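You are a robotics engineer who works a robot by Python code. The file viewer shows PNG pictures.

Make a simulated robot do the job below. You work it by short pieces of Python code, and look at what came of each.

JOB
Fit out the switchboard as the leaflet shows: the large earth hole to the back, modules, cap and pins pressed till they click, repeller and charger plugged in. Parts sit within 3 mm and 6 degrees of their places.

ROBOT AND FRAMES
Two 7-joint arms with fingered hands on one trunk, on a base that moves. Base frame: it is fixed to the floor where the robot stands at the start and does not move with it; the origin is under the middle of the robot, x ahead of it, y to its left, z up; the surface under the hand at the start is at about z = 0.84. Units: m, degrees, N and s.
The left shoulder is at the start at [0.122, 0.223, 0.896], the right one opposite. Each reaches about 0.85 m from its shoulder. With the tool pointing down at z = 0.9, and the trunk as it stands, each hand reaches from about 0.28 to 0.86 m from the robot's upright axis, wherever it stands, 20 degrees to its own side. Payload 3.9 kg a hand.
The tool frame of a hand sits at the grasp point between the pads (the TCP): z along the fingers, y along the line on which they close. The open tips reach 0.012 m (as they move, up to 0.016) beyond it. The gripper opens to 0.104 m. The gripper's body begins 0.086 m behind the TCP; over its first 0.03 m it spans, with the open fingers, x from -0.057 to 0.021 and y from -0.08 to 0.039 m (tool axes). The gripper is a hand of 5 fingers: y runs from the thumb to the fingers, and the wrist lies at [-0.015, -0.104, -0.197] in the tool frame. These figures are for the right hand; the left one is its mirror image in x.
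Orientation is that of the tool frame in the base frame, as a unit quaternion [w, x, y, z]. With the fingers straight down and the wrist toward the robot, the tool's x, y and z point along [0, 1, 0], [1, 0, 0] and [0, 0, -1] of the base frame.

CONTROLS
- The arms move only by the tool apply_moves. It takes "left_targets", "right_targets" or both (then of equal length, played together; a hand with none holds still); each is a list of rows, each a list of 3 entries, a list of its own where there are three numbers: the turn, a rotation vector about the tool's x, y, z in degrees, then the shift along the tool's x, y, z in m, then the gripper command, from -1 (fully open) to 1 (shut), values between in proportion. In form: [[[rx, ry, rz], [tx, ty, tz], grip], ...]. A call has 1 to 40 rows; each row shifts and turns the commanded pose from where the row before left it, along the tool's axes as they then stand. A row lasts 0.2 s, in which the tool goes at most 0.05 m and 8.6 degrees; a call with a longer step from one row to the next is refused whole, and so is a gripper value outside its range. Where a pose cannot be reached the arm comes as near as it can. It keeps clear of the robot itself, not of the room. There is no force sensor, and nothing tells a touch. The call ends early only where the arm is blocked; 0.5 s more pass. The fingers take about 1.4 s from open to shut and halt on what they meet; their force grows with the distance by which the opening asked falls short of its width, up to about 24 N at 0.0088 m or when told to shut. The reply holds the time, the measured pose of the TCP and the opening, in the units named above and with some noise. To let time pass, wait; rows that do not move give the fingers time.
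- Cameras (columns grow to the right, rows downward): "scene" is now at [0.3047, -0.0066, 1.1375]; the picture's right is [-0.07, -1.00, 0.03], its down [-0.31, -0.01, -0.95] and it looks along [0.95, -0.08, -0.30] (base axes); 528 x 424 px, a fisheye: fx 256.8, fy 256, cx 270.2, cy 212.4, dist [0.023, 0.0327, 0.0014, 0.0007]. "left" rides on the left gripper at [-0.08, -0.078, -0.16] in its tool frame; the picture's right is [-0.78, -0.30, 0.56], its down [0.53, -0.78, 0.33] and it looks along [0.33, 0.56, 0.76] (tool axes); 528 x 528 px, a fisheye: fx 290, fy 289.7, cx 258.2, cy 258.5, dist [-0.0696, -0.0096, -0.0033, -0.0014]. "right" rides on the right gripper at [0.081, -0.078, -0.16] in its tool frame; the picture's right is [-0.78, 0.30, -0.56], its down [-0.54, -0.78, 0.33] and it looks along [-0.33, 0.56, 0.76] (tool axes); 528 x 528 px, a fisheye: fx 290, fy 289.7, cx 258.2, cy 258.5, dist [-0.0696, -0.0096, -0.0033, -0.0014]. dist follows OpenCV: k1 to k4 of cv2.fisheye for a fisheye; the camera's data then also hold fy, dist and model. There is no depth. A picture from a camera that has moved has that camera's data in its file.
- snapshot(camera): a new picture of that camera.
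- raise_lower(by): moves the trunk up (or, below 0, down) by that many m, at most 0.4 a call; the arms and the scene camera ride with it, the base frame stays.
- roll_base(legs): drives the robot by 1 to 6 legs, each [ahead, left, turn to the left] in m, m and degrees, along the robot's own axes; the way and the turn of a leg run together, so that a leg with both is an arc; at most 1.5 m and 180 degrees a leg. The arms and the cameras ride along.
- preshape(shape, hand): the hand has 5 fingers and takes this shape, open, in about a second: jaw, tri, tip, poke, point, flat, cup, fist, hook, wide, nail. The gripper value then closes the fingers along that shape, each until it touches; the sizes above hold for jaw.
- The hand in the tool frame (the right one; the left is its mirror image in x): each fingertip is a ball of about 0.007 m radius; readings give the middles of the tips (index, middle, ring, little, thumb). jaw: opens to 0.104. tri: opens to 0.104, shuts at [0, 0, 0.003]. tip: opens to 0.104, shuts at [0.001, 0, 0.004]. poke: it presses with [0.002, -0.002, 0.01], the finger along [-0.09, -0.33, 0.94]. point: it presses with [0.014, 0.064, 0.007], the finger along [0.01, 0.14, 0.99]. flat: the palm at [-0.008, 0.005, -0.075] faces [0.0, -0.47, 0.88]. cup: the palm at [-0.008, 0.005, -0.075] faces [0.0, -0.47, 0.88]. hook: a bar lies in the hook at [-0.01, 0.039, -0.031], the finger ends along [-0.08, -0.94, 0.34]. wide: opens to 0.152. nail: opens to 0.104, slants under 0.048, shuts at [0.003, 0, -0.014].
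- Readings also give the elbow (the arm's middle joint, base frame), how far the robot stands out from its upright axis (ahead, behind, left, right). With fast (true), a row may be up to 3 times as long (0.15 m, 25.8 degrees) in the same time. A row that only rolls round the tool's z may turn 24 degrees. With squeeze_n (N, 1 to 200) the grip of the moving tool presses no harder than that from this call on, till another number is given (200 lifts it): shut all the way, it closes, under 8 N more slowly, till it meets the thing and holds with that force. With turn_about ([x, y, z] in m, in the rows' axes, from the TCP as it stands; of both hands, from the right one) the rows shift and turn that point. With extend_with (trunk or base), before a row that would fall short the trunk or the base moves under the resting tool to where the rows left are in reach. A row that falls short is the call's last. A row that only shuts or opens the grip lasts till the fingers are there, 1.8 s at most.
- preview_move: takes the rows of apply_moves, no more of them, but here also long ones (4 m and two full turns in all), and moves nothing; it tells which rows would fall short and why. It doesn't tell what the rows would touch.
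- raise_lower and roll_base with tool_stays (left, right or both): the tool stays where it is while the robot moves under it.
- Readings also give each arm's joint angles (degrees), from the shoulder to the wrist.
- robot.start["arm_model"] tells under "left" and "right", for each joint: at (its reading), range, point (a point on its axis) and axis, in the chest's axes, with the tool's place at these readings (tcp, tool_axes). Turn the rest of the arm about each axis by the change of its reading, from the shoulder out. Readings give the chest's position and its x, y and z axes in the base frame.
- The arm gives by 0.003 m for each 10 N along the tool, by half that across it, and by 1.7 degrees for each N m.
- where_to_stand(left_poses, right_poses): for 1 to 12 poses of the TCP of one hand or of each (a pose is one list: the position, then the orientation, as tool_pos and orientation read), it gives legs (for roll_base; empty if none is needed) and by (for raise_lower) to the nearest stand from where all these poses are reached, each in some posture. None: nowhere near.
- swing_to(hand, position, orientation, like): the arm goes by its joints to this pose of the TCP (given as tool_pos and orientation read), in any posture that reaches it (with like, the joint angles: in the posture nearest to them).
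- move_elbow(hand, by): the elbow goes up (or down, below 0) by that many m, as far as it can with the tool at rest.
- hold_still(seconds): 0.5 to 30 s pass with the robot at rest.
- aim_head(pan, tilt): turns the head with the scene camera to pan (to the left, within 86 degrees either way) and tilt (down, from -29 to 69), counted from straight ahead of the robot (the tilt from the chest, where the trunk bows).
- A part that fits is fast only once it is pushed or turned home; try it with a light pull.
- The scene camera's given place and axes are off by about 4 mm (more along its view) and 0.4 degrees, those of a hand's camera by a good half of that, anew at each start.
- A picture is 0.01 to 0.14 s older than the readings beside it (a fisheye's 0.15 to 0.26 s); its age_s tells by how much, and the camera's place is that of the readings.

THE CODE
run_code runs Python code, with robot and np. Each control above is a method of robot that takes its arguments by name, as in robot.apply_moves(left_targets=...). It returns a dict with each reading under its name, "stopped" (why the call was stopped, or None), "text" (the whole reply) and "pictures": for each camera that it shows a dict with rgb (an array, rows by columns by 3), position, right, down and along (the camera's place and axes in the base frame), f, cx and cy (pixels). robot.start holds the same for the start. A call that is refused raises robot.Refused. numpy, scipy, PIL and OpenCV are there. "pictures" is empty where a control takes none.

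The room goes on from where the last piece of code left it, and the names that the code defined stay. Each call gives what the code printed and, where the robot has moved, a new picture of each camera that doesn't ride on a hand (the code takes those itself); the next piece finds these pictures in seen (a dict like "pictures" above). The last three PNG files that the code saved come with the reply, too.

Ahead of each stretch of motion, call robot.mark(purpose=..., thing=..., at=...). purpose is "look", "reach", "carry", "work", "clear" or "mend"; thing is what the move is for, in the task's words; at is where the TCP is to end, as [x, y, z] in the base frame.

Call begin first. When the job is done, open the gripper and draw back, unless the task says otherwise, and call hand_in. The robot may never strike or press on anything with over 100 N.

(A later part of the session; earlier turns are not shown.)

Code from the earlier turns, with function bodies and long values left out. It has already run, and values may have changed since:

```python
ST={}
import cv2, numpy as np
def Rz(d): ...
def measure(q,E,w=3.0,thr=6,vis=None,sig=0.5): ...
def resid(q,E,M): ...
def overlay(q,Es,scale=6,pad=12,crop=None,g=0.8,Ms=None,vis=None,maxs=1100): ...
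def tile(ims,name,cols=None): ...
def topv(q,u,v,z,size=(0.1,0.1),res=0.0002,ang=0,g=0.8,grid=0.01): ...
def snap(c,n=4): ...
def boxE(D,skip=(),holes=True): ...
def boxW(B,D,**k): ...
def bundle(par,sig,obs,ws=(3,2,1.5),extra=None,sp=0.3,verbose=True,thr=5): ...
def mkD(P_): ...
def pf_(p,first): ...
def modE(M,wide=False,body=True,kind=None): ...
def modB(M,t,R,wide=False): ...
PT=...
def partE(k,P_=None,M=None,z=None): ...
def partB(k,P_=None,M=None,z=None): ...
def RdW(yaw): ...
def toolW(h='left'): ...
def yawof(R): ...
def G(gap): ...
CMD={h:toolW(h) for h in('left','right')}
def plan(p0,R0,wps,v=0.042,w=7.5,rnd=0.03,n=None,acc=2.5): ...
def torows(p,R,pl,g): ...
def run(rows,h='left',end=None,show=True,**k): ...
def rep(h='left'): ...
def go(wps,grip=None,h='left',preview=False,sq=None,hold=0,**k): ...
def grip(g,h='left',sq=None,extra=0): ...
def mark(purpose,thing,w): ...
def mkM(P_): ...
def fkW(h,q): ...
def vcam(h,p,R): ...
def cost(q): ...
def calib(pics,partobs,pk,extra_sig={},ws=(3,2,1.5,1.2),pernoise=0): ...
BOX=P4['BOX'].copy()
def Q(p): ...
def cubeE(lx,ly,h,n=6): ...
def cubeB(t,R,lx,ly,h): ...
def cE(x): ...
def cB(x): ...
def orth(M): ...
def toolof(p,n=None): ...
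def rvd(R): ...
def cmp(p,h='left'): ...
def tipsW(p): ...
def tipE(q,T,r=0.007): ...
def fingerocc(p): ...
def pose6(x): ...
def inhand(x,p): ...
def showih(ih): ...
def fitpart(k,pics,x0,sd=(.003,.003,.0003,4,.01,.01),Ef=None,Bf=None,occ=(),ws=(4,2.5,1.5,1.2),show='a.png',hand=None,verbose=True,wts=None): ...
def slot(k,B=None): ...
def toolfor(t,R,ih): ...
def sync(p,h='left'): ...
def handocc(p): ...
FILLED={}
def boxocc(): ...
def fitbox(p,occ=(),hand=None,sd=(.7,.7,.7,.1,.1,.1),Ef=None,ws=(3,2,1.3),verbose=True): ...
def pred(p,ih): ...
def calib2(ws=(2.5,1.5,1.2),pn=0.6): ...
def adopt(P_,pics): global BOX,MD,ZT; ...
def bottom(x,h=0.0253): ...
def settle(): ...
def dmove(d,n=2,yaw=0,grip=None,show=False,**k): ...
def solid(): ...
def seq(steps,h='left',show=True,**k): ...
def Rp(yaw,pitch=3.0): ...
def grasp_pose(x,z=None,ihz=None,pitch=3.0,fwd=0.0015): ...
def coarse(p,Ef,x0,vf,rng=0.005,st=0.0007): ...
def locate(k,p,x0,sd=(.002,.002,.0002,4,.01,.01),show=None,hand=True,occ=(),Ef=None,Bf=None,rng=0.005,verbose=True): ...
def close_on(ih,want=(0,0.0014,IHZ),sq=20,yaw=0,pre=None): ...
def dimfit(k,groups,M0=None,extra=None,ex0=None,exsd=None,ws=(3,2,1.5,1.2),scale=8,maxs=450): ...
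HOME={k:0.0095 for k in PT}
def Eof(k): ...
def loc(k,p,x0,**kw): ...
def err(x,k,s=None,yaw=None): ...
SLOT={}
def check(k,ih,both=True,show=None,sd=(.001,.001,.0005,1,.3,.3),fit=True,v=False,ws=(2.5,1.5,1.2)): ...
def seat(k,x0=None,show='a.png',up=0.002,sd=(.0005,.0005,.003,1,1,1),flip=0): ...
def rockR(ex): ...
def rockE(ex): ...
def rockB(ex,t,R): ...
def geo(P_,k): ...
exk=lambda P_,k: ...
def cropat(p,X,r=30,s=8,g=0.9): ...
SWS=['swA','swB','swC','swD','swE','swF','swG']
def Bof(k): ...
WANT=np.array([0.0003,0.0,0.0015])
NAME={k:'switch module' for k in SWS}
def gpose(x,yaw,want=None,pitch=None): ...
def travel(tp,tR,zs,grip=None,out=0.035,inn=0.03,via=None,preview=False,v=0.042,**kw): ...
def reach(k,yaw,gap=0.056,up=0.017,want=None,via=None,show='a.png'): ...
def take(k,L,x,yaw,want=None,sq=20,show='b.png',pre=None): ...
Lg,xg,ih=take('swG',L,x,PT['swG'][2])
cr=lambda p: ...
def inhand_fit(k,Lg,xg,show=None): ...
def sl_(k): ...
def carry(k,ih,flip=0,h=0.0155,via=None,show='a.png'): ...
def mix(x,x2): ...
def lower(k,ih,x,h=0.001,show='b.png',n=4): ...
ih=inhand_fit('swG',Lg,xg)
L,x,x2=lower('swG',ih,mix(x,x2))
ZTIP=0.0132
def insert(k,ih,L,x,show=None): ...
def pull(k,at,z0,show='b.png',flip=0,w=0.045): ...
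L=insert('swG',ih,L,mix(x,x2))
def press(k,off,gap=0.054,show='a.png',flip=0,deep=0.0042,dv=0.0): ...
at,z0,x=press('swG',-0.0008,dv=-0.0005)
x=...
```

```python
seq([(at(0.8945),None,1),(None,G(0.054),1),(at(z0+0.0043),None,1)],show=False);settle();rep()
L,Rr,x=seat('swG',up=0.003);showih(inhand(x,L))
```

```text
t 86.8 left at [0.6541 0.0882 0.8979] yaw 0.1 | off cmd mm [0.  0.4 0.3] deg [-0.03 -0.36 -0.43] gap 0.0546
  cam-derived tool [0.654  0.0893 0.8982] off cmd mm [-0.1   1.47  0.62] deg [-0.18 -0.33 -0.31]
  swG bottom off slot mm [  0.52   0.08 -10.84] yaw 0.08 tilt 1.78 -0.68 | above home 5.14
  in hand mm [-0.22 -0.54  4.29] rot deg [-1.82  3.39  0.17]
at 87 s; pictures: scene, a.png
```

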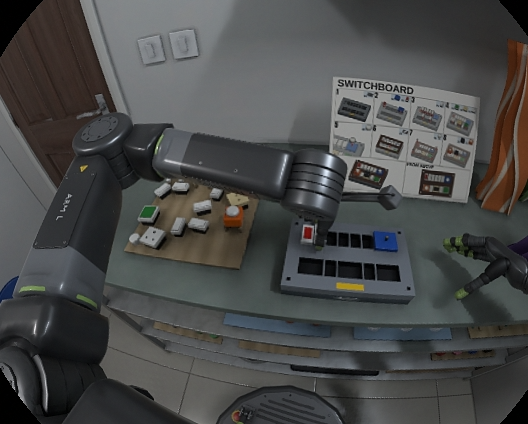

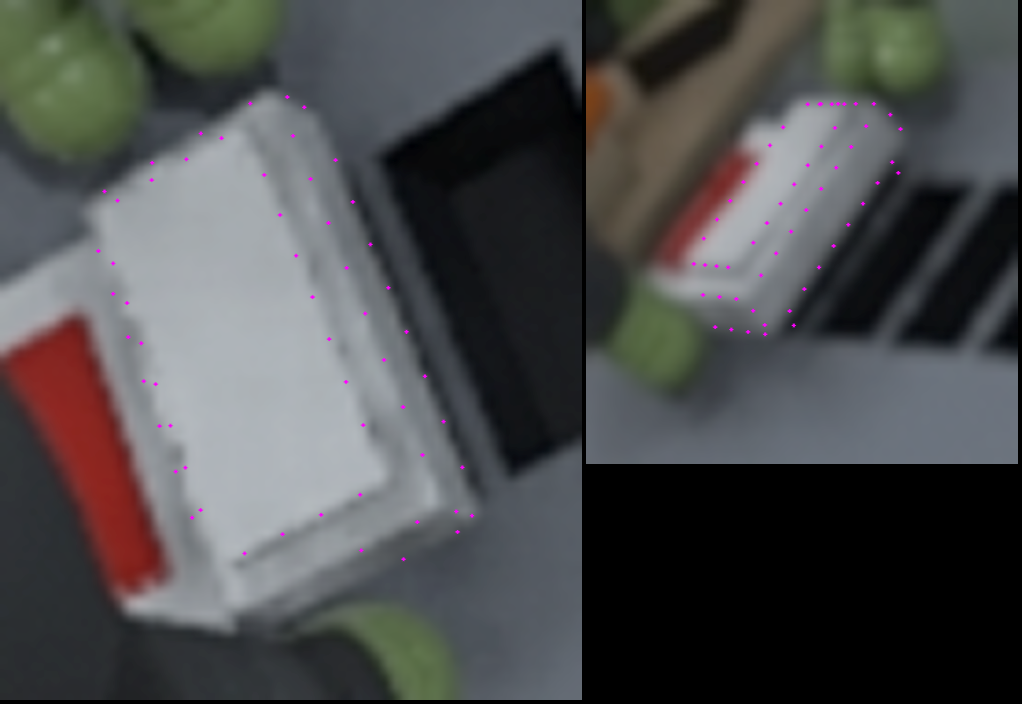

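```python
EXTRA={k:0.0036 for k in SWS};EXTRA.update(sock2=0,sock3=0,green=0.002)
def toppress(k,off,above,gap=0.012,show='a.png',flip=0,deep=0.0085,release=None,du=0.0):
    """off: measured minus commanded tool place in free air; above: how far the part stands above home"""
    p,R=CMD['left'];s=sl_(k);zc=BOX[2]+HOME[k]+EXTRA[k]+ZTIP
    at=lambda z,du=0:np.array([s[0]+du,s[1],z])-off
    steps=[] if release is None else [(p+[0,0,release],None,1),(None,G(0.054),1)]
    mark('work',NAME[k],at(zc)+off)
    seq(steps+[(at(zc+above+0.003,du),None,2),(None,G(gap),1),(at(zc-deep,du),None,4)],show=False,squeeze_n=200);settle();rep()
    L,Rr,x=seat(k,up=0.0005,show=show,flip=flip);return at,zc,x
def pull(k,at,zc,show='b.png',flip=0,w=0.045):
    z0=BOX[2]+ZTIP
    seq([(at(zc+0.003),None,2),(None,G(w+0.009),1),(at(z0+0.0003),None,3)],show=False)
    seq([(None,G(w-0.007),1),(None,None,1),(at(z0+0.0043),None,2)],show=False,squeeze_n=4);settle();rep()
    L,Rr,x=seat(k,up=0.001,show=show,flip=flip);showih(inhand(x,L));return x
off=np.array([0.0,0.001,-0.0003])
at,zc,x=toppress('swG',off,0.0051)
if x[2]-BOX[2]-HOME['swG']<0.001: x=pull('swG',at,zc)
```

```text
t 90.4 left at [0.6533 0.0896 0.9043] yaw 0.4 | off cmd mm [0.2 0.9 6.9] deg [-0.37 -0.82 -0.16] gap 0.0128
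  cam-derived tool [0.6537 0.0898 0.9056] off cmd mm [0.56 1.09 8.16] deg [-0.36 -0.89 -0.22]
  swG bottom off slot mm [  0.17   0.01 -17.56] yaw -0.90 tilt 0.37 0.24 | above home -1.56
t 95.0 left at [0.6529 0.0893 0.8991] yaw 0.4 | off cmd mm [-0.3  0.7  2. ] deg [-0.05 -0.2  -0.18] gap 0.0373
  cam-derived tool [0.6533 0.0896 0.8986] off cmd mm [0.16 0.94 1.51] deg [-0.12 -0.14 -0.24]
  swG bottom off slot mm [ -0.13   0.53 -16.6 ] yaw -0.08 tilt 0.71 0.28 | above home -0.60
  in hand mm [ 0.55  0.08 10.4 ] rot deg [-1.05  2.26  0.4 ]
at 95 s; pictures: scene, a.png, b.png
```

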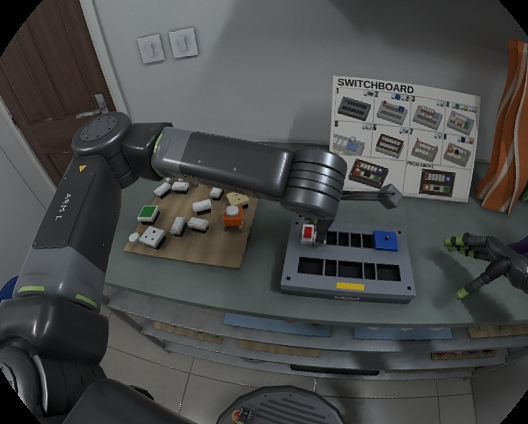

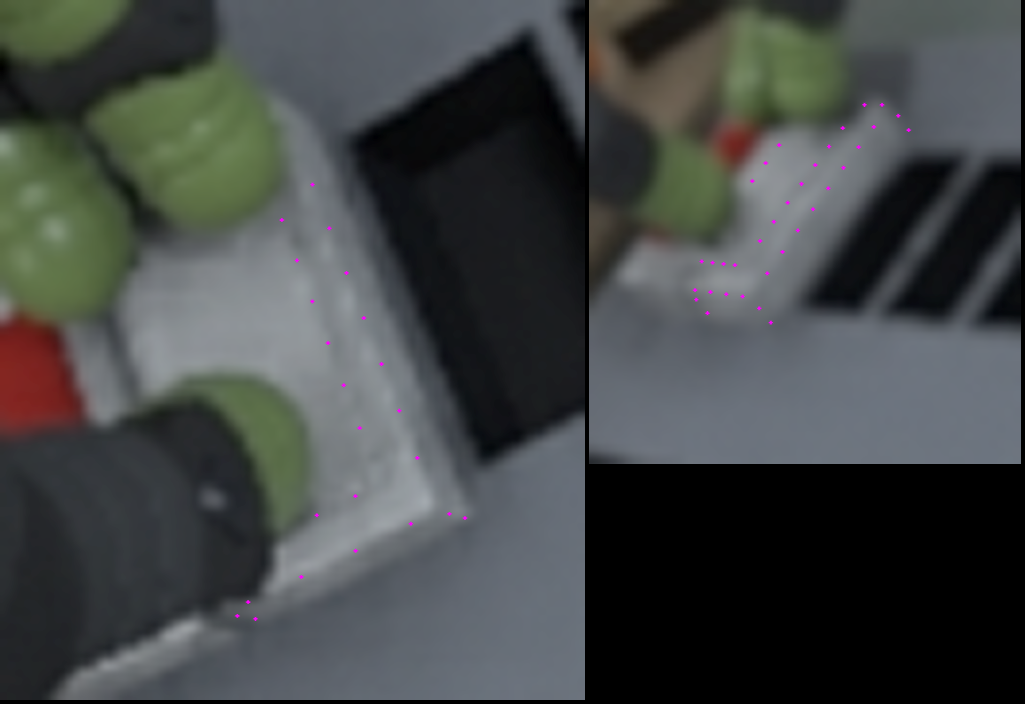

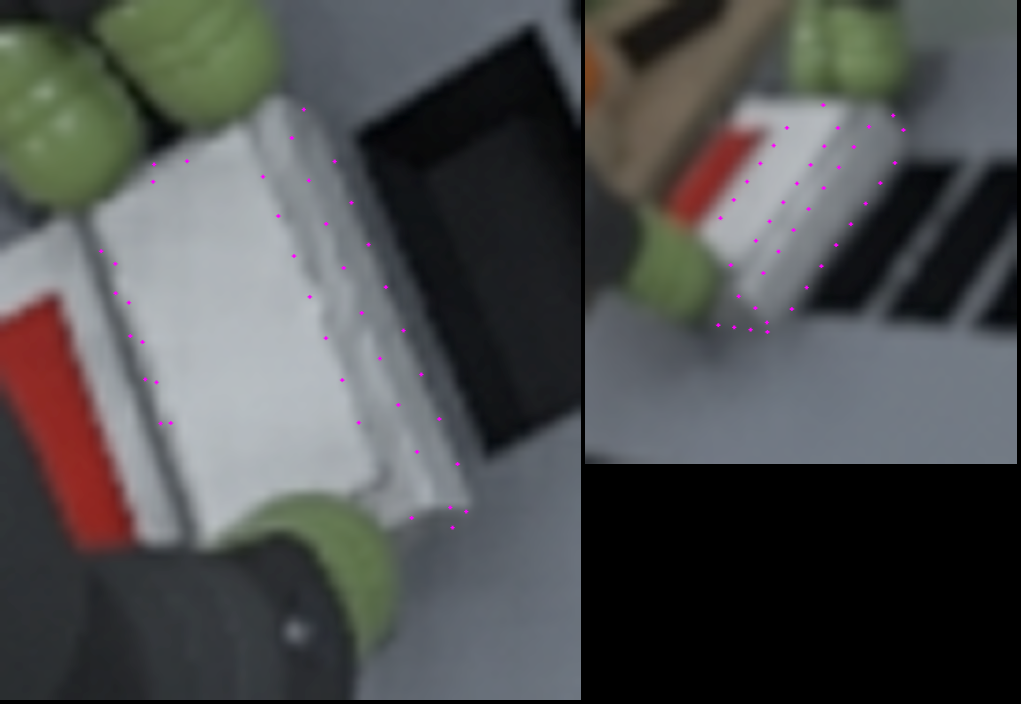

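```python
def filled(k):
    s=SLOT.get(k,k);B=Bof(k)(slot(s)+[0,0,HOME[k]],Rz(BOX[3]));FILLED[s]=[B[0]]+B[2:]
def letgo(k,gap=0.056):
    filled(k);mark('clear',NAME[k],CMD['left'][0]+[0,0,0.03]);grip(G(gap),sq=200)
def fetch(k,s,yaw=None,flip=0,via=None,via2=None,gap=0.056,want=None):
    yaw=PT[k][2] if yaw is None else yaw;SLOT[k]=s
    L,x=reach(k,yaw,via=via,gap=gap,show=None,want=want);Lg,xg,ih=take(k,L,x,yaw,show=None,want=want);ih=inhand_fit(k,Lg,xg,show='a.png')
    assert abs(ih[0][0]-(WANT if want is None else want)[0])<0.0028 and -0.001<ih[0][2]<0.0035 and ST['left_finger_gap']>0.03,ih[0]
    L,x,x2=carry(k,ih,flip,via=via2,show=None)
    L,x,x2=lower(k,ih,mix(x,x2),show='b.png');return ih,L,mix(x,x2)
letgo('swG')
ih,L,x=fetch('swE','s2')
```

```text
t 96.5 left at [0.6534 0.0903 0.8973] yaw 0.4 | off cmd mm [0.3 1.6 0.2] deg [-0.05 -0.2  -0.18] gap 0.0557
t 100.1 left at [0.6511 0.4115 0.8897] yaw 3.9 | off cmd mm [-0.7 -1.1 -1.7] deg [-0.14 -0.06 -0.12] gap 0.0557
  cam-derived tool [0.6512 0.4119 0.89  ] off cmd mm [-0.7  -0.6  -1.38] deg [-0.29  0.04 -0.06]
n/med: [(58, 0.21)]
swE fit [0.6522 0.4125 0.8729 3.8785 0.0001 0.    ] sd [0.0001 0.0001 0.0002 0.3782 0.01   0.01  ]
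  moved from the earlier fit by [ 0.4 -0.4] -0.1
t 103.4 left at [0.6537 0.4133 0.8764] yaw 3.9 | off cmd mm [0.8 0.6 0.6] deg [-0.14 -0.06 -0.05] gap 0.0364
n/med: [(47, 0.22)]
swE fit [ 0.6505  0.4123  0.8729  4.8326  0.0002 -0.    ] sd [0.0002 0.0001 0.0002 0.3711 0.01   0.01  ]
  in hand mm [-0.61 -1.97  1.66] rot deg [-1.64  0.22 -0.93]
n/med: [(47, 0.23)]
swE fit [ 0.6506  0.4122  0.873   4.4692  0.4424 -0.9312] sd [0.0002 0.0002 0.0003 0.4795 0.4641 0.8631]
  in hand mm [-0.69 -1.9   1.59] rot deg [-2.6   0.59 -0.57]
t 107.3 left at [0.6541 0.0665 0.9224] yaw -0.5 | off cmd mm [-1.   1.2  0.6] deg [-0.39 -0.12  0.14] gap 0.0358
  cam-derived tool [0.654  0.0676 0.923 ] off cmd mm [-1.12  2.26  1.26] deg [-0.38 -0.13  0.05]
  swE bottom off slot mm [-1.05  2.08 16.76] yaw 0.05 tilt -0.38 -0.13 | above home 32.76
  swE bottom off slot mm [-1.2   2.29 16.18] yaw -0.32 tilt 0.41 0.16 | above home 32.18
  swE bottom off slot mm [-1.14  2.21 16.41] yaw -0.17 tilt 0.09 0.05 | above home 32.41
  cam-derived tool [0.6553 0.0646 0.9061] off cmd mm [-0.91  1.46 -0.23] deg [-0.44 -0.06  0.04]
  swE bottom off slot mm [ 0.26 -0.96 -0.14] yaw 0.04 tilt -0.44 -0.06 | above home 15.86
  swE bottom off slot mm [ 0.08 -0.87 -0.7 ] yaw -0.23 tilt 0.10 0.37 | above home 15.30
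at 110 s; pictures: scene, a.png, b.png
```

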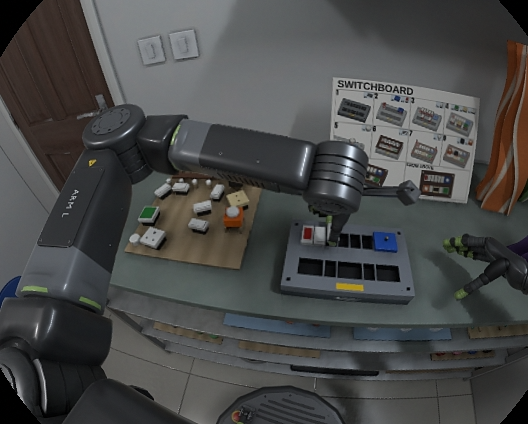

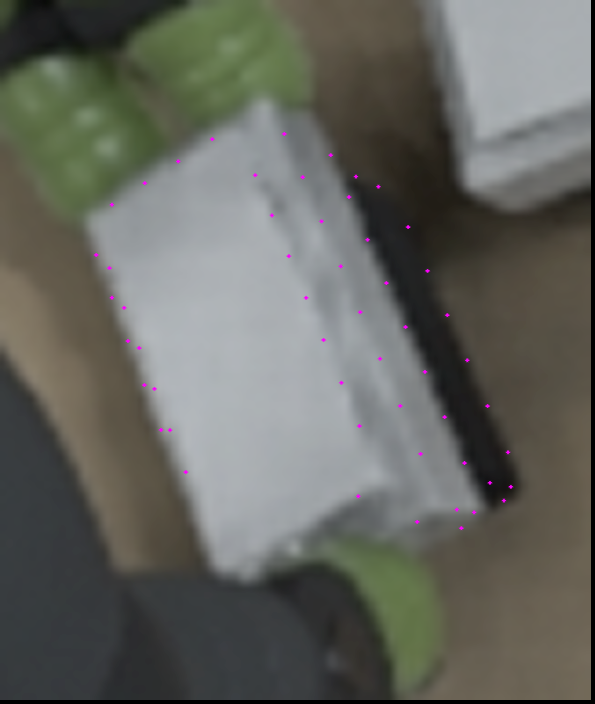

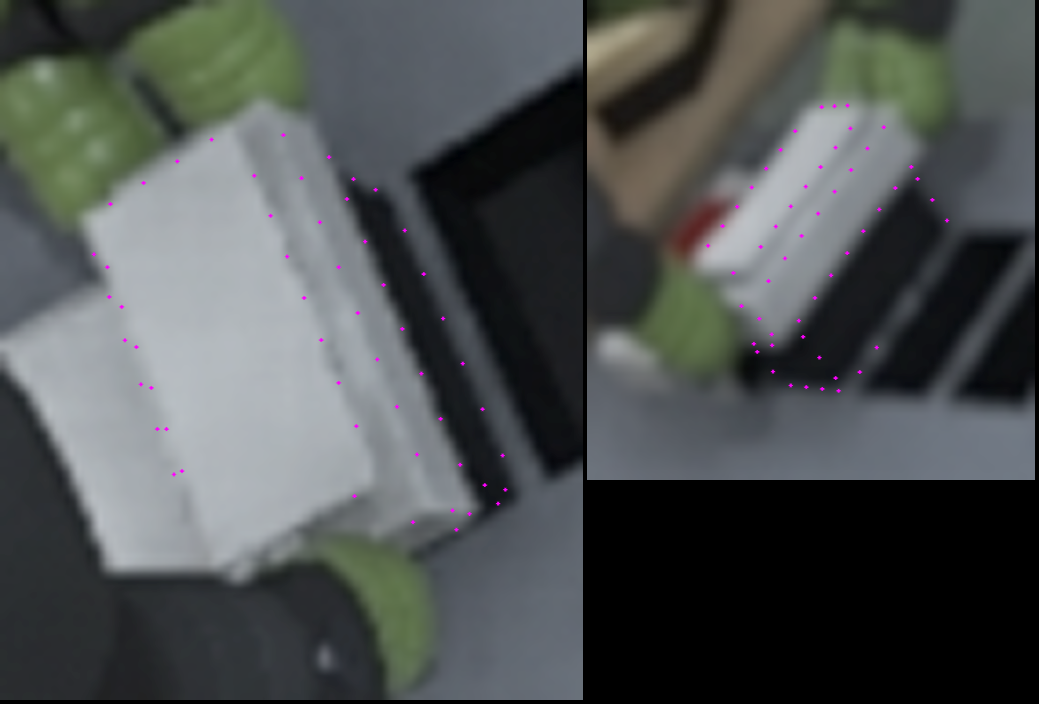

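```python
def insert(k,ih,L,x,show=None,to=0.007):
    e,dy=err(x,k);assert np.abs(e[:2]).max()<0.0013 and abs(dy)<1.5,(e,dy)
    a,Ra=toolof(L);p,R=CMD['left'];dz=to-(x[2]-BOX[2]-HOME[k]);assert -0.016<dz<-0.005
    mark('work',NAME[k],a+[0,0,dz])
    seq([(p+[-e[0],-e[1],0 if e[2]<0.001 else -0.0006],None,1),(p+[-e[0],-e[1],dz],None,4)],show=False);settle()
    L,Rr,x,x2=check(k,ih,show=show,sd=(.0007,.0007,.002,.7,.7,.7));ab=x2[2]-BOX[2]-HOME[k];assert ab<to+0.003
    off=toolof(L)[0]-CMD['left'][0];return ab,off
def pull(k,at,zc,show='b.png',flip=0,w=0.045,lift=0.003):
    z0=BOX[2]+ZTIP
    seq([(at(zc+0.003),None,2),(None,G(w+0.009),1),(at(z0+0.0001),None,3)],show=False)
    grip(G(w-0.007),sq=4)
    seq([(at(z0+lift),None,2)],show=False);settle();rep()
    L,Rr,x=seat(k,up=0.001,show=show,flip=flip);showih(inhand(x,L));return x
def finish(k,ih,L,x,flip=0,gap=0.012,to=0.007):
    ab,off=insert(k,ih,L,x,to=to);off[2]=0.0002
    at,zc,x=toppress(k,off,ab,gap=gap,release=0.0,flip=flip)
    print('  press stop minus expected mm: %.1f'%((toolW()[0][2]-zc)*1e3));assert toolW()[0][2]-zc<0.0015
    x=pull(k,at,zc,flip=flip);return at,zc,x
at,zc,x=finish('swE',ih,L,x)
```

```text
swE bottom off slot mm [ 0.15 -0.91 -0.47] yaw -0.12 tilt -0.11 0.20 | above home 15.53
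  cam-derived tool [0.6562 0.0658 0.9007] off cmd mm [0.06 1.75 2.87] deg [-0.06 -0.24  0.03]
  swE bottom off slot mm [ 1.17  0.42 -5.57] yaw 0.03 tilt -0.06 -0.24 | above home 10.43
  swE bottom off slot mm [ 1.15  0.52 -6.01] yaw -0.32 tilt 0.20 0.00 | above home 9.99
t 116.1 left at [0.6531 0.0655 0.9049] yaw -0.5 | off cmd mm [0.1 2.6 8. ] deg [-0.31 -0.76  0.14] gap 0.0131
  cam-derived tool [0.653  0.0646 0.9055] off cmd mm [-0.07  1.7   8.63] deg [-0.41 -0.69  0.12]
  swE bottom off slot mm [  0.66   0.64 -16.3 ] yaw -0.22 tilt 1.16 -0.16 | above home -0.31
  press stop minus expected mm: -0.7
t 119.4 left at [0.6524 0.0641 0.8933] yaw -0.5 | off cmd mm [-0.7  1.2  0.9] deg [ 0.04 -0.31  0.13] gap 0.0429
t 120.6 left at [0.6524 0.0638 0.8931] yaw -0.6 | off cmd mm [-0.7  0.8 -2.2] deg [ 0.13  0.19 -0.03] gap 0.0426
  cam-derived tool [0.653  0.0641 0.8941] off cmd mm [-0.12  1.23 -1.22] deg [0.1  0.01 0.04]
  swE bottom off slot mm [  0.48   0.6  -16.19] yaw -0.26 tilt 1.23 -0.27 | above home -0.19
  in hand mm [0.63 0.8  5.44] rot deg [-2.87  1.73 -0.3 ]
at 121 s; pictures: scene, a.png, b.png
```

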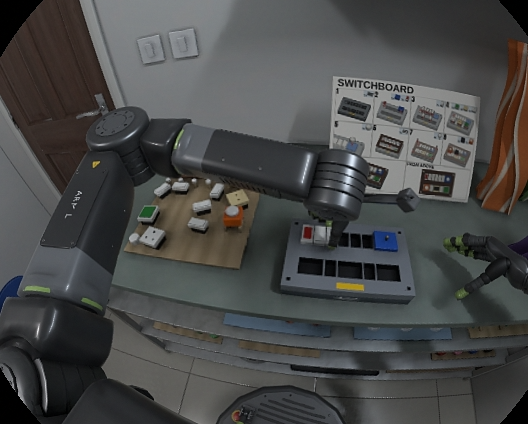

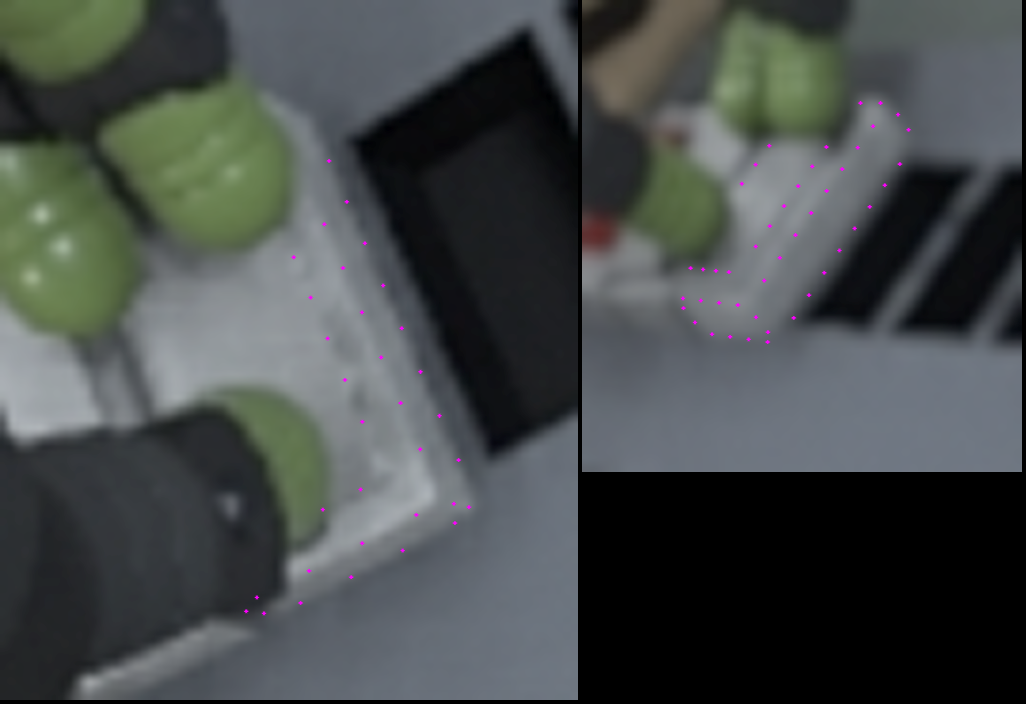

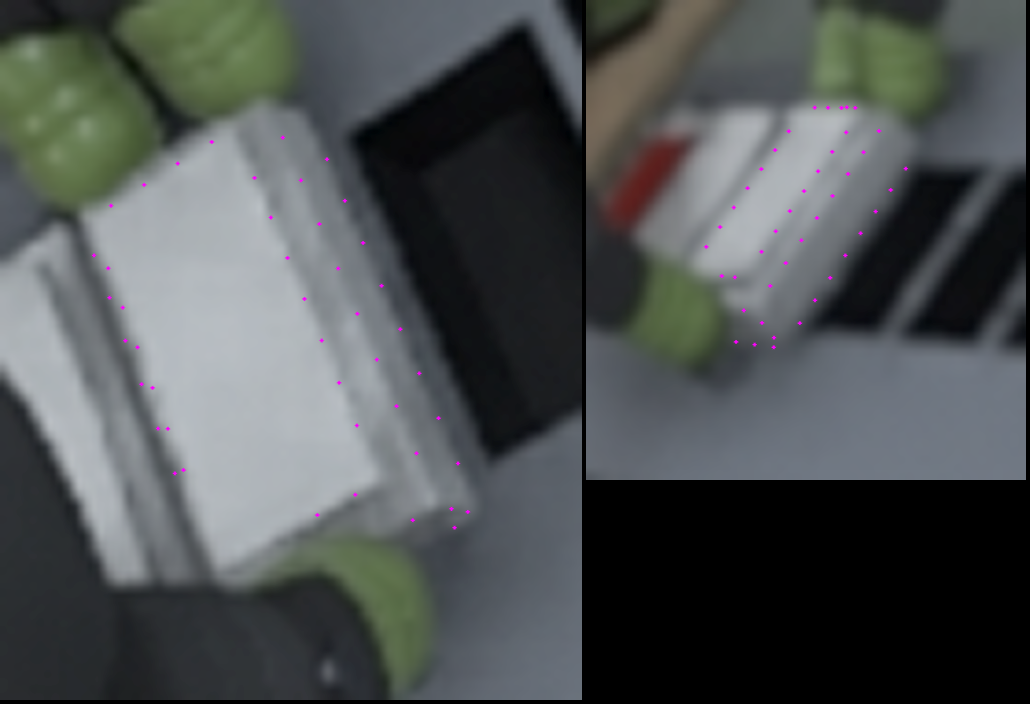

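```python
def lower(k,ih,x,h=0.0018,show='b.png',n=4):
    e,dy=err(x,k);assert np.linalg.norm(e[:2])<0.006 and abs(dy)<4
    dmove([-0.9*e[0],-0.9*e[1],h-e[2]],n,yaw=-dy if abs(dy)>0.4 else 0);settle()
    L,Rr,x,x2=check(k,ih,show=show,sd=(.0007,.0007,.0005,.7,.7,.7));return L,x,x2
CMD['left']=(CMD['left'][0]+[0,0.001,0],CMD['left'][1])
letgo('swE')
PT['swF'][2]-=180;PT['swD'][2]-=180
ih,L,x=fetch('swF','s3')
```

```text
t 122.0 left at [0.652  0.064  0.8939] yaw -0.6 | off cmd mm [-1.1  0.1 -1.4] deg [ 0.06  0.1  -0.03] gap 0.0544
t 126.6 left at [0.6645 0.3641 0.8925] yaw -96.5 | off cmd mm [ 0.5 -0.4  1.1] deg [ 0.05 -0.4  -0.15] gap 0.0546
  cam-derived tool [0.6634 0.3646 0.8928] off cmd mm [-0.56  0.04  1.35] deg [ 0.1  -0.32 -0.04]
n/med: [(60, 0.22)]
swF fit [  0.6632   0.365    0.8729 -96.315    0.      -0.0003] sd [0.0001 0.0001 0.0002 0.3848 0.01   0.01  ]
  moved from the earlier fit by [-1.   0.5] 0.1
t 129.8 left at [0.6643 0.3648 0.8738] yaw -96.4 | off cmd mm [ 0.8 -0.2  0.7] deg [-0.07 -0.29 -0.12] gap 0.0373
n/med: [(40, 0.27)]
swF fit [  0.6642   0.3656   0.8729 -95.5347   0.      -0.0005] sd [0.0001 0.0002 0.0002 0.4611 0.01   0.01  ]
  in hand mm [ 0.79 -0.78  1.35] rot deg [-1.66 -0.25 -0.97]
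n/med: [(40, 0.12)]
swF fit [  0.664    0.3655   0.8729 -95.8753   0.2288  -1.3893] sd [0.0001 0.0002 0.0003 0.4555 0.6569 0.4473]
  in hand mm [ 0.55 -0.67  1.35] rot deg [-1.28  1.12 -0.65]
t 134.5 left at [0.651  0.0407 0.9205] yaw -0.9 | off cmd mm [-2.8  1.5 -1.1] deg [ 0.2  -0.02 -0.27] gap 0.0371
  cam-derived tool [0.6516 0.0414 0.9213] off cmd mm [-2.26  2.31 -0.37] deg [ 0.11 -0.11 -0.27]
  swF bottom off slot mm [-2.2   2.37 15.13] yaw -0.27 tilt 0.11 -0.11 | above home 31.13
  swF bottom off slot mm [-2.5   2.49 15.38] yaw -0.62 tilt 0.45 -0.15 | above home 31.37
  swF bottom off slot mm [-2.38  2.44 15.28] yaw -0.48 tilt 0.31 -0.13 | above home 31.28
  cam-derived tool [0.6548 0.0378 0.9079] off cmd mm [-1.18  0.84 -0.23] deg [ 0.17 -0.1  -0.25]
  swF bottom off slot mm [ 1.01 -1.28  1.8 ] yaw 0.24 tilt 0.17 -0.11 | above home 17.80
  swF bottom off slot mm [ 0.39 -1.93  2.12] yaw -1.00 tilt -0.67 0.09 | above home 18.12
at 137 s; pictures: scene, a.png, b.png
```

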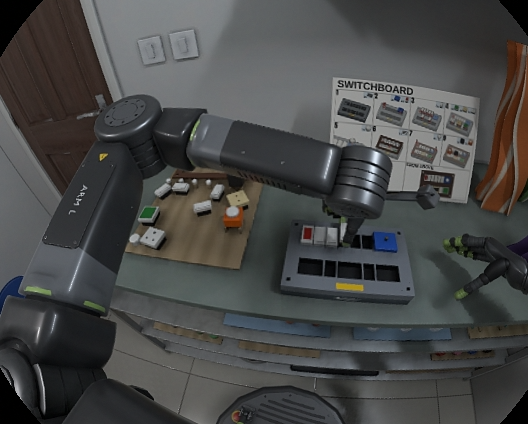

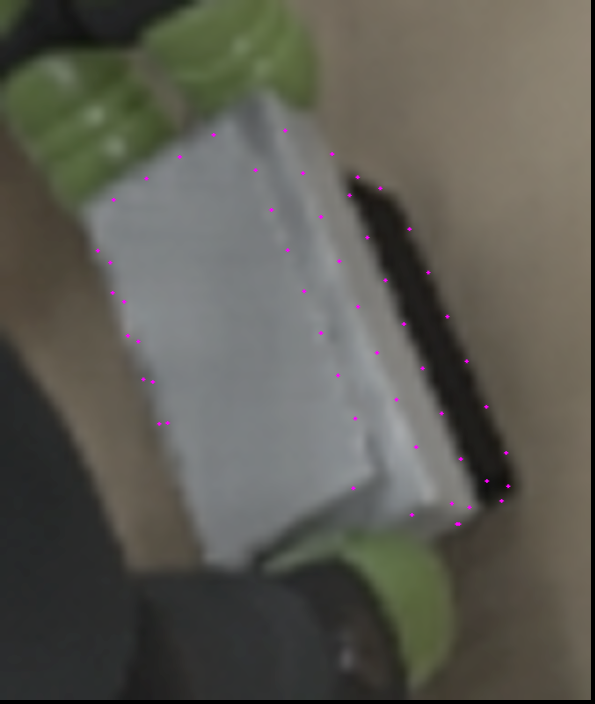

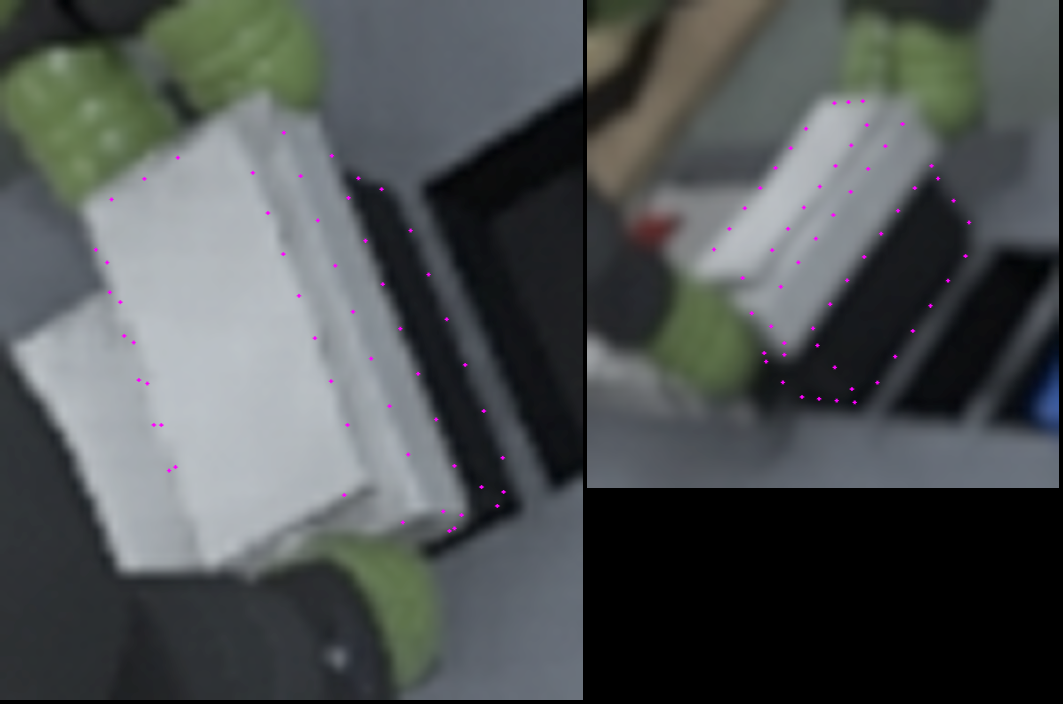

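```python
x=pred(L,ih)
def nudge(k,ih,x,h=0.001,show='b.png'):
    e,dy=err(x,k);assert np.linalg.norm(e[:2])<0.004
    dmove([-e[0],-e[1],min(0,h-e[2])],2);settle()
    L,Rr,x,x2=check(k,ih,show=show,sd=(.0005,.0005,.0005,.4,.4,.4));return L,0.5*(x+x2)
L,x=nudge('swF',ih,x)
```

```text
swF bottom off slot mm [ 1.01 -1.28  1.8 ] yaw 0.24 tilt 0.17 -0.11 | above home 17.80
  cam-derived tool [0.6553 0.0388 0.9068] off cmd mm [ 0.32  0.54 -0.58] deg [ 0.17 -0.07 -0.19]
  swF bottom off slot mm [ 1.48 -0.3   0.65] yaw 0.29 tilt 0.17 -0.07 | above home 16.65
  swF bottom off slot mm [ 0.95 -0.78  1.14] yaw -0.26 tilt -0.19 0.09 | above home 17.14
at 138 s; pictures: scene, b.png
```

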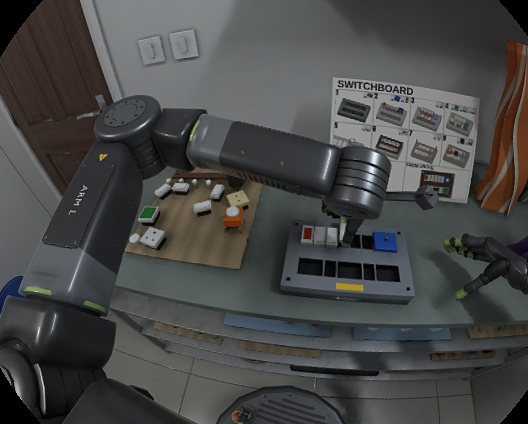

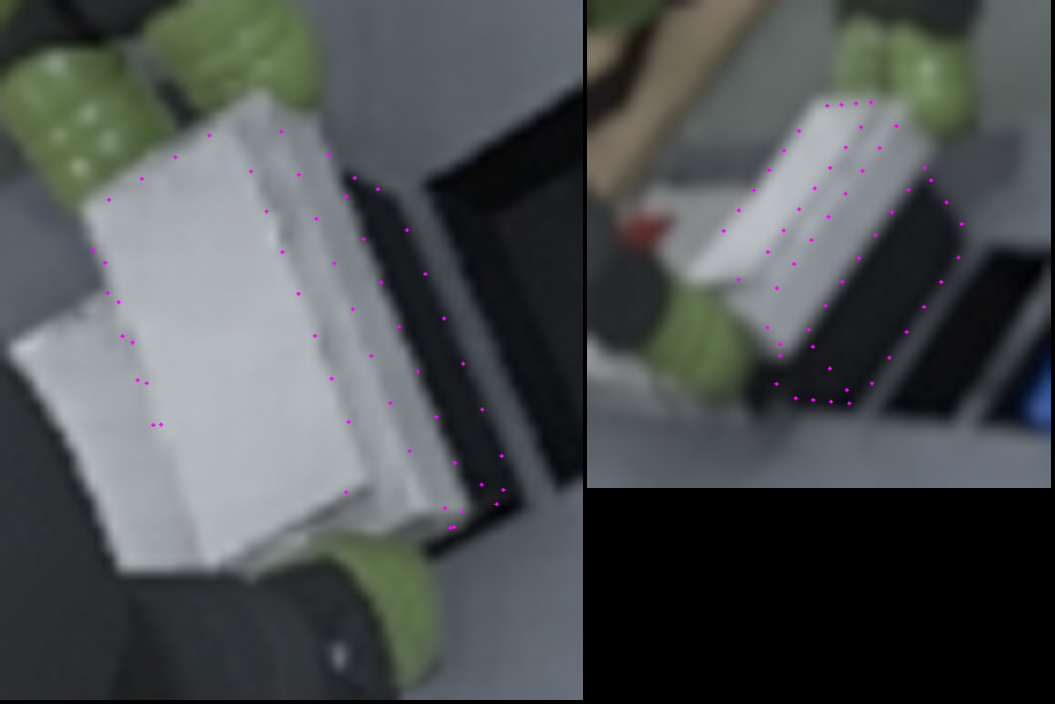

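```python
L,x=nudge('swF',ih,x)
e,dy=err(x,'swF')
if np.abs(e[:2]).max()<0.0008: at,zc,x=finish('swF',ih,L,x)
```

```text
swF bottom off slot mm [ 1.22 -0.54  0.89] yaw 0.02 tilt -0.01 0.01 | above home 16.89
  cam-derived tool [0.6538 0.0381 0.9067] off cmd mm [ 0.08 -0.65 -0.68] deg [ 0.24 -0.13 -0.22]
  swF bottom off slot mm [ 0.06 -0.91  0.55] yaw 0.26 tilt 0.24 -0.13 | above home 16.55
  swF bottom off slot mm [-0.15 -1.08  1.  ] yaw 0.07 tilt 0.11 -0.14 | above home 17.00
  swF bottom off slot mm [-0.04 -1.    0.78] yaw 0.17 tilt 0.17 -0.14 | above home 16.78
at 139 s; pictures: scene, b.png
```

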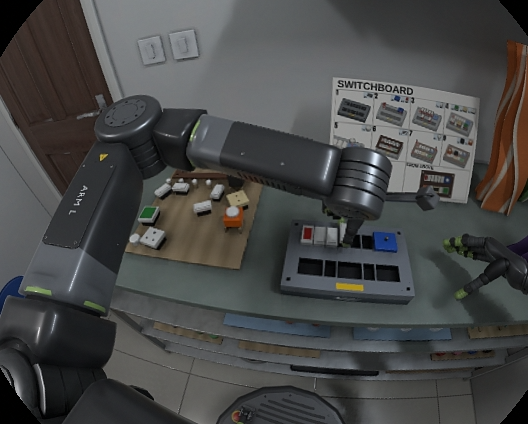

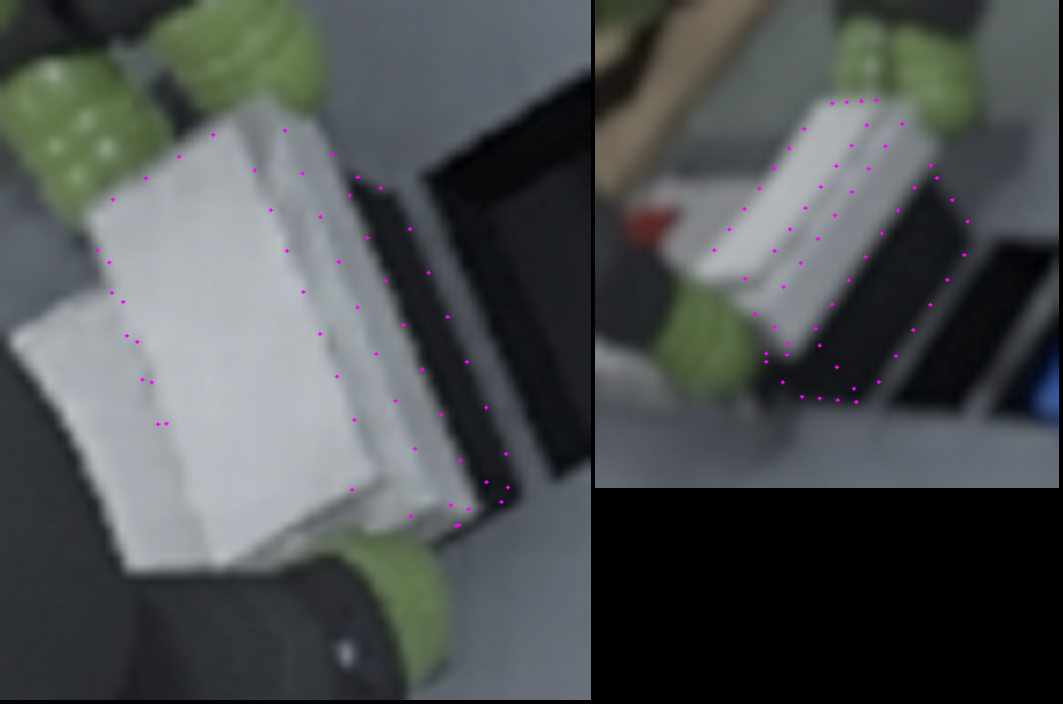

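```python
xm=x.copy();xm[1]+=0.0004
at,zc,x=finish('swF',ih,L,xm)
```

```text
swF bottom off slot mm [-0.04 -0.6   0.78] yaw 0.17 tilt 0.17 -0.14 | above home 16.78
  cam-derived tool [0.6546 0.0396 0.899 ] off cmd mm [0.77 0.22 1.46] deg [ 0.09 -0.15 -0.16]
  swF bottom off slot mm [ 0.8   0.48 -7.09] yaw 0.32 tilt 0.09 -0.15 | above home 8.91
  swF bottom off slot mm [ 0.49  0.59 -5.91] yaw -0.40 tilt 0.38 -0.32 | above home 10.09
Traceback (most recent call last):
  File "code61", line 3, in <module>
    at,zc,x=finish('swF',ih,L,xm)
            ~~~~~~^^^^^^^^^^^^^^^
  File "code57", line 16, in finish
    ab,off=insert(k,ih,L,x,to=to);off[2]=0.0002
           ~~~~~~^^^^^^^^^^^^^^^^
  File "code57", line 7, in insert
    L,Rr,x,x2=check(k,ih,show=show,sd=(.0007,.0007,.002,.7,.7,.7));ab=x2[2]-BOX[2]-HOME[k];assert ab<to+0.003
                                                                                                  ^^^^^^^^^^^
AssertionError
at 141 s; pictures: scene
```

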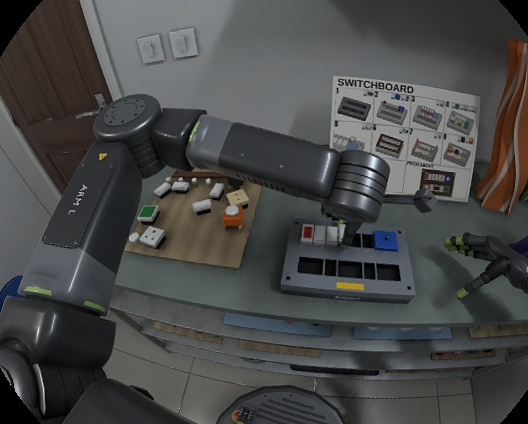

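```python
def insert(k,ih,L,x,show=None,to=0.007,gain=0.7):
    e,dy=err(x,k);assert np.abs(e[:2]).max()<0.0013 and abs(dy)<1.5,(e,dy)
    a,Ra=toolof(L);p,R=CMD['left'];dz=to-(x[2]-BOX[2]-HOME[k]);assert -0.016<dz<-0.005;e=e*[gain,gain,1]
    mark('work',NAME[k],a+[0,0,dz])
    seq([(p+[-e[0],-e[1],0 if e[2]<0.001 else -0.0006],None,1),(p+[-e[0],-e[1],dz],None,4)],show=False);settle()
    L,Rr,x,x2=check(k,ih,show=show,sd=(.0007,.0007,.002,.7,.7,.7));ab=x2[2]-BOX[2]-HOME[k];assert ab<0.0125
    off=toolof(L)[0]-CMD['left'][0];return ab,off
def presspull(k,ab,off,flip=0,gap=0.012):
    off=np.array([off[0]*0.5,off[1]*0.5+0.0003,0.0002])
    at,zc,x=toppress(k,off,ab,gap=gap,release=0.001,flip=flip)
    print('  press stop minus expected mm: %.1f'%((toolW()[0][2]-zc)*1e3));assert toolW()[0][2]-zc<0.0015
    x=pull(k,at,zc,flip=flip);return at,zc,x
def finish(k,ih,L,x,flip=0,gap=0.012,to=0.007):
    ab,off=insert(k,ih,L,x,to=to);return presspull(k,ab,off,flip,gap)
at,zc,x=presspull('swF',0.0101,np.array([0.0007,0.0002,0]))
```

```text
t 146.0 left at [0.6528 0.0392 0.9058] yaw -0.4 | off cmd mm [-0.  -0.1  8.9] deg [-0.14 -0.47 -0.17] gap 0.0094
  cam-derived tool [0.6537 0.0393 0.9055] off cmd mm [0.95 0.08 8.63] deg [-0.28 -0.57 -0.19]
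  swF bottom off slot mm [  0.9    0.67 -16.8 ] yaw -0.05 tilt 0.93 -0.35 | above home -0.80
  press stop minus expected mm: 0.2
t 149.6 left at [0.6525 0.0397 0.8927] yaw -0.4 | off cmd mm [-0.3  0.5  0.3] deg [ 0.39 -0.15 -0.18] gap 0.0435
t 150.8 left at [0.652  0.0399 0.8935] yaw -0.4 | off cmd mm [-0.8  0.6 -1.8] deg [ 0.21 -0.01 -0.27] gap 0.0429
  cam-derived tool [0.6524 0.04   0.8936] off cmd mm [-0.39  0.73 -1.71] deg [ 0.2  -0.08 -0.25]
  swF bottom off slot mm [  0.33   0.52 -15.74] yaw -0.27 tilt 1.36 0.07 | above home 0.26
  in hand mm [-0.34  1.2   4.52] rot deg [-1.12  2.28 -0.15]
at 151 s; pictures: scene, a.png, b.png
```

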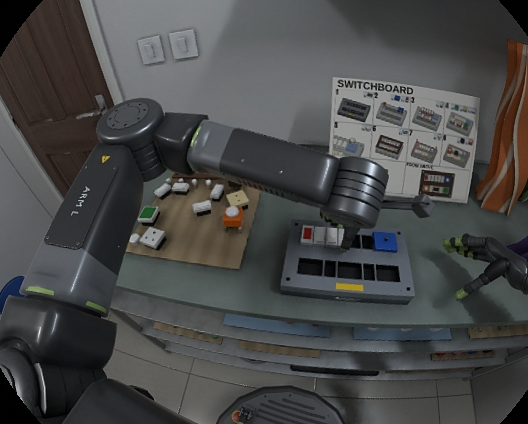

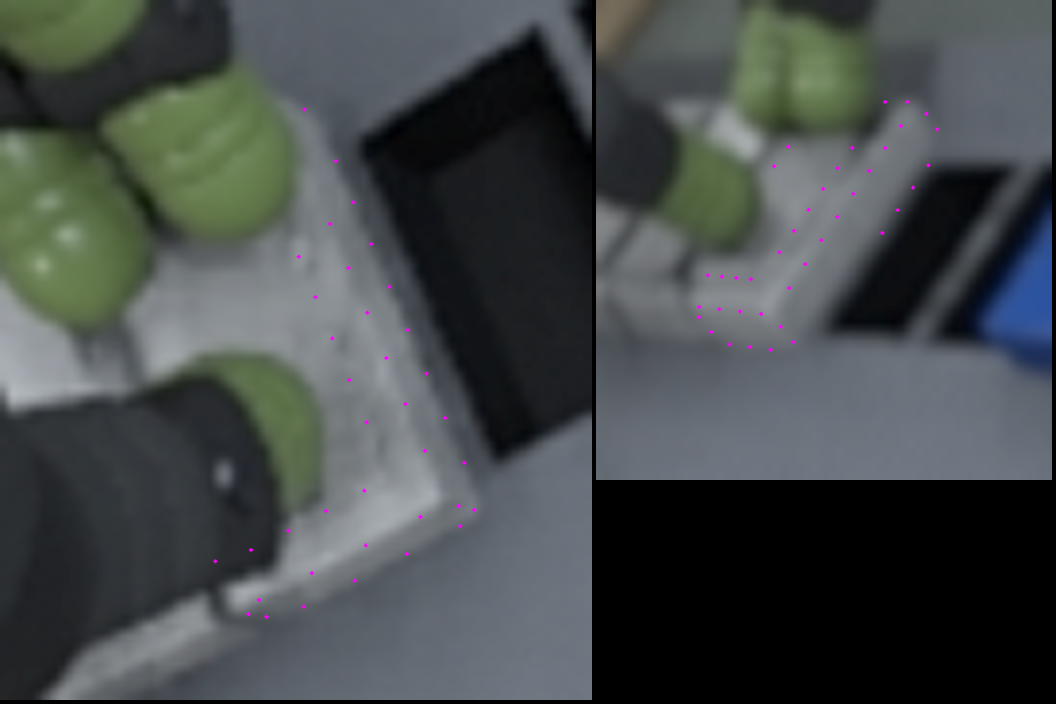

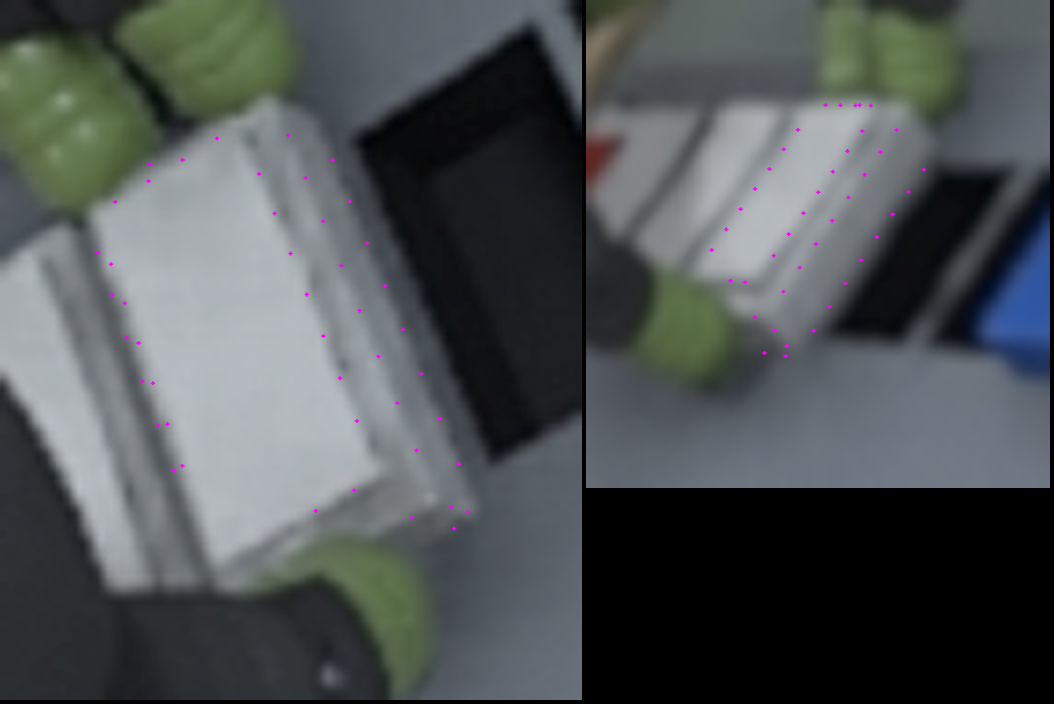

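```python
OFFS=np.array([-0.0005,0.0007])
def lower(k,ih,x,h=0.0018,show='b.png',n=4,L=None):
    e,dy=err(x,k);assert np.linalg.norm(e[:2])<0.006 and abs(dy)<4
    d=-e[:2]-(0.75*(OFFS-(toolof(L)[0]-CMD['left'][0])[:2]) if L is not None else 0)
    dmove([d[0],d[1],h-e[2]],n,yaw=-dy if abs(dy)>0.5 else 0);settle()
    L,Rr,x,x2=check(k,ih,show=show,sd=(.0005,.0005,.0005,.4,.4,.4));return L,x,x2
def mix(x,x2): return 0.5*np.array(x)+0.5*np.array(x2)
def fetch(k,s,yaw=None,flip=0,via=None,via2=None,gap=0.056,want=None):
    yaw=PT[k][2] if yaw is None else yaw;SLOT[k]=s
    L,x=reach(k,yaw,via=via,gap=gap,show=None,want=want);return fetch2(k,L,x,yaw,flip,via2,want)
def fetch2(k,L,x,yaw,flip=0,via2=None,want=None):
    Lg,xg,ih=take(k,L,x,yaw,show=None,want=want);ih=inhand_fit(k,Lg,xg,show='a.png')
    assert abs(ih[0][0]-(WANT if want is None else want)[0])<0.0028 and -0.001<ih[0][2]<0.0035 and ST['left_finger_gap']>0.03,ih[0]
    L,x,x2=carry(k,ih,flip,via=via2,show=None)
    L,x,x2=lower(k,ih,mix(x,x2),show='b.png',L=L);return ih,L,mix(x,x2)
letgo('swF')
ih,L,x=fetch('swD','s4')
```

```text
t 152.4 left at [0.6521 0.0396 0.8946] yaw -0.4 | off cmd mm [-0.7  0.3 -0.7] deg [ 0.14 -0.1  -0.27] gap 0.0551
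t 156.0 left at [0.7205 0.3794 0.892 ] yaw -63.9 | off cmd mm [-1.6  2.6  0.6] deg [ 0.15 -0.09 -0.16] gap 0.0551
  cam-derived tool [0.7213 0.3794 0.8925] off cmd mm [-0.82  2.53  1.03] deg [ 0.14 -0.17  0.01]
n/med: [(58, 0.18)]
swD fit [  0.7221   0.3766   0.873  -63.7342   0.0001  -0.0002] sd [0.0001 0.0001 0.0002 0.3456 0.01   0.01  ]
  moved from the earlier fit by [-0.2 -0.4] 0.1
t 159.3 left at [0.7235 0.3747 0.8745] yaw -63.9 | off cmd mm [0.8 0.7 1.1] deg [ 0.15 -0.09 -0.2 ] gap 0.0376
n/med: [(51, 0.25)]
swD fit [  0.7235   0.3758   0.8729 -63.475    0.0002  -0.0005] sd [0.0002 0.0001 0.0002 0.386  0.01   0.01  ]
  in hand mm [ 0.69 -1.05  0.16] rot deg [-1.64 -0.17 -0.45]
n/med: [(52, 0.18)]
swD fit [  0.7234   0.3758   0.8729 -63.5254   0.2506  -0.6244] sd [0.0002 0.0002 0.0003 0.4157 0.6265 0.4945]
  in hand mm [ 0.63 -1.05  0.18] rot deg [-1.69  0.5  -0.41]
t 163.3 left at [0.6507 0.0136 0.9201] yaw -0.6 | off cmd mm [-3.5 -0.4 -0.3] deg [-0.12 -0.22 -0.19] gap 0.0372
  cam-derived tool [0.6519 0.0132 0.9198] off cmd mm [-2.31 -0.85 -0.6 ] deg [-0.16 -0.24 -0.21]
  swD bottom off slot mm [-2.2  -0.91 14.89] yaw -0.21 tilt -0.16 -0.24 | above home 30.89
  swD bottom off slot mm [-2.   -0.08 14.16] yaw -1.13 tilt 0.16 -0.12 | above home 30.16
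  swD bottom off slot mm [-2.1  -0.5  14.53] yaw -0.67 tilt -0.00 -0.18 | above home 30.53
  cam-derived tool [0.6538 0.0138 0.9063] off cmd mm [-1.12  0.43 -1.41] deg [-0.06 -0.15  0.1 ]
  swD bottom off slot mm [-0.32 -0.27  1.36] yaw 0.77 tilt -0.06 -0.15 | above home 17.36
  swD bottom off slot mm [-0.36  0.22  0.75] yaw 0.27 tilt -0.00 0.04 | above home 16.75
at 166 s; pictures: scene, a.png, b.png
```

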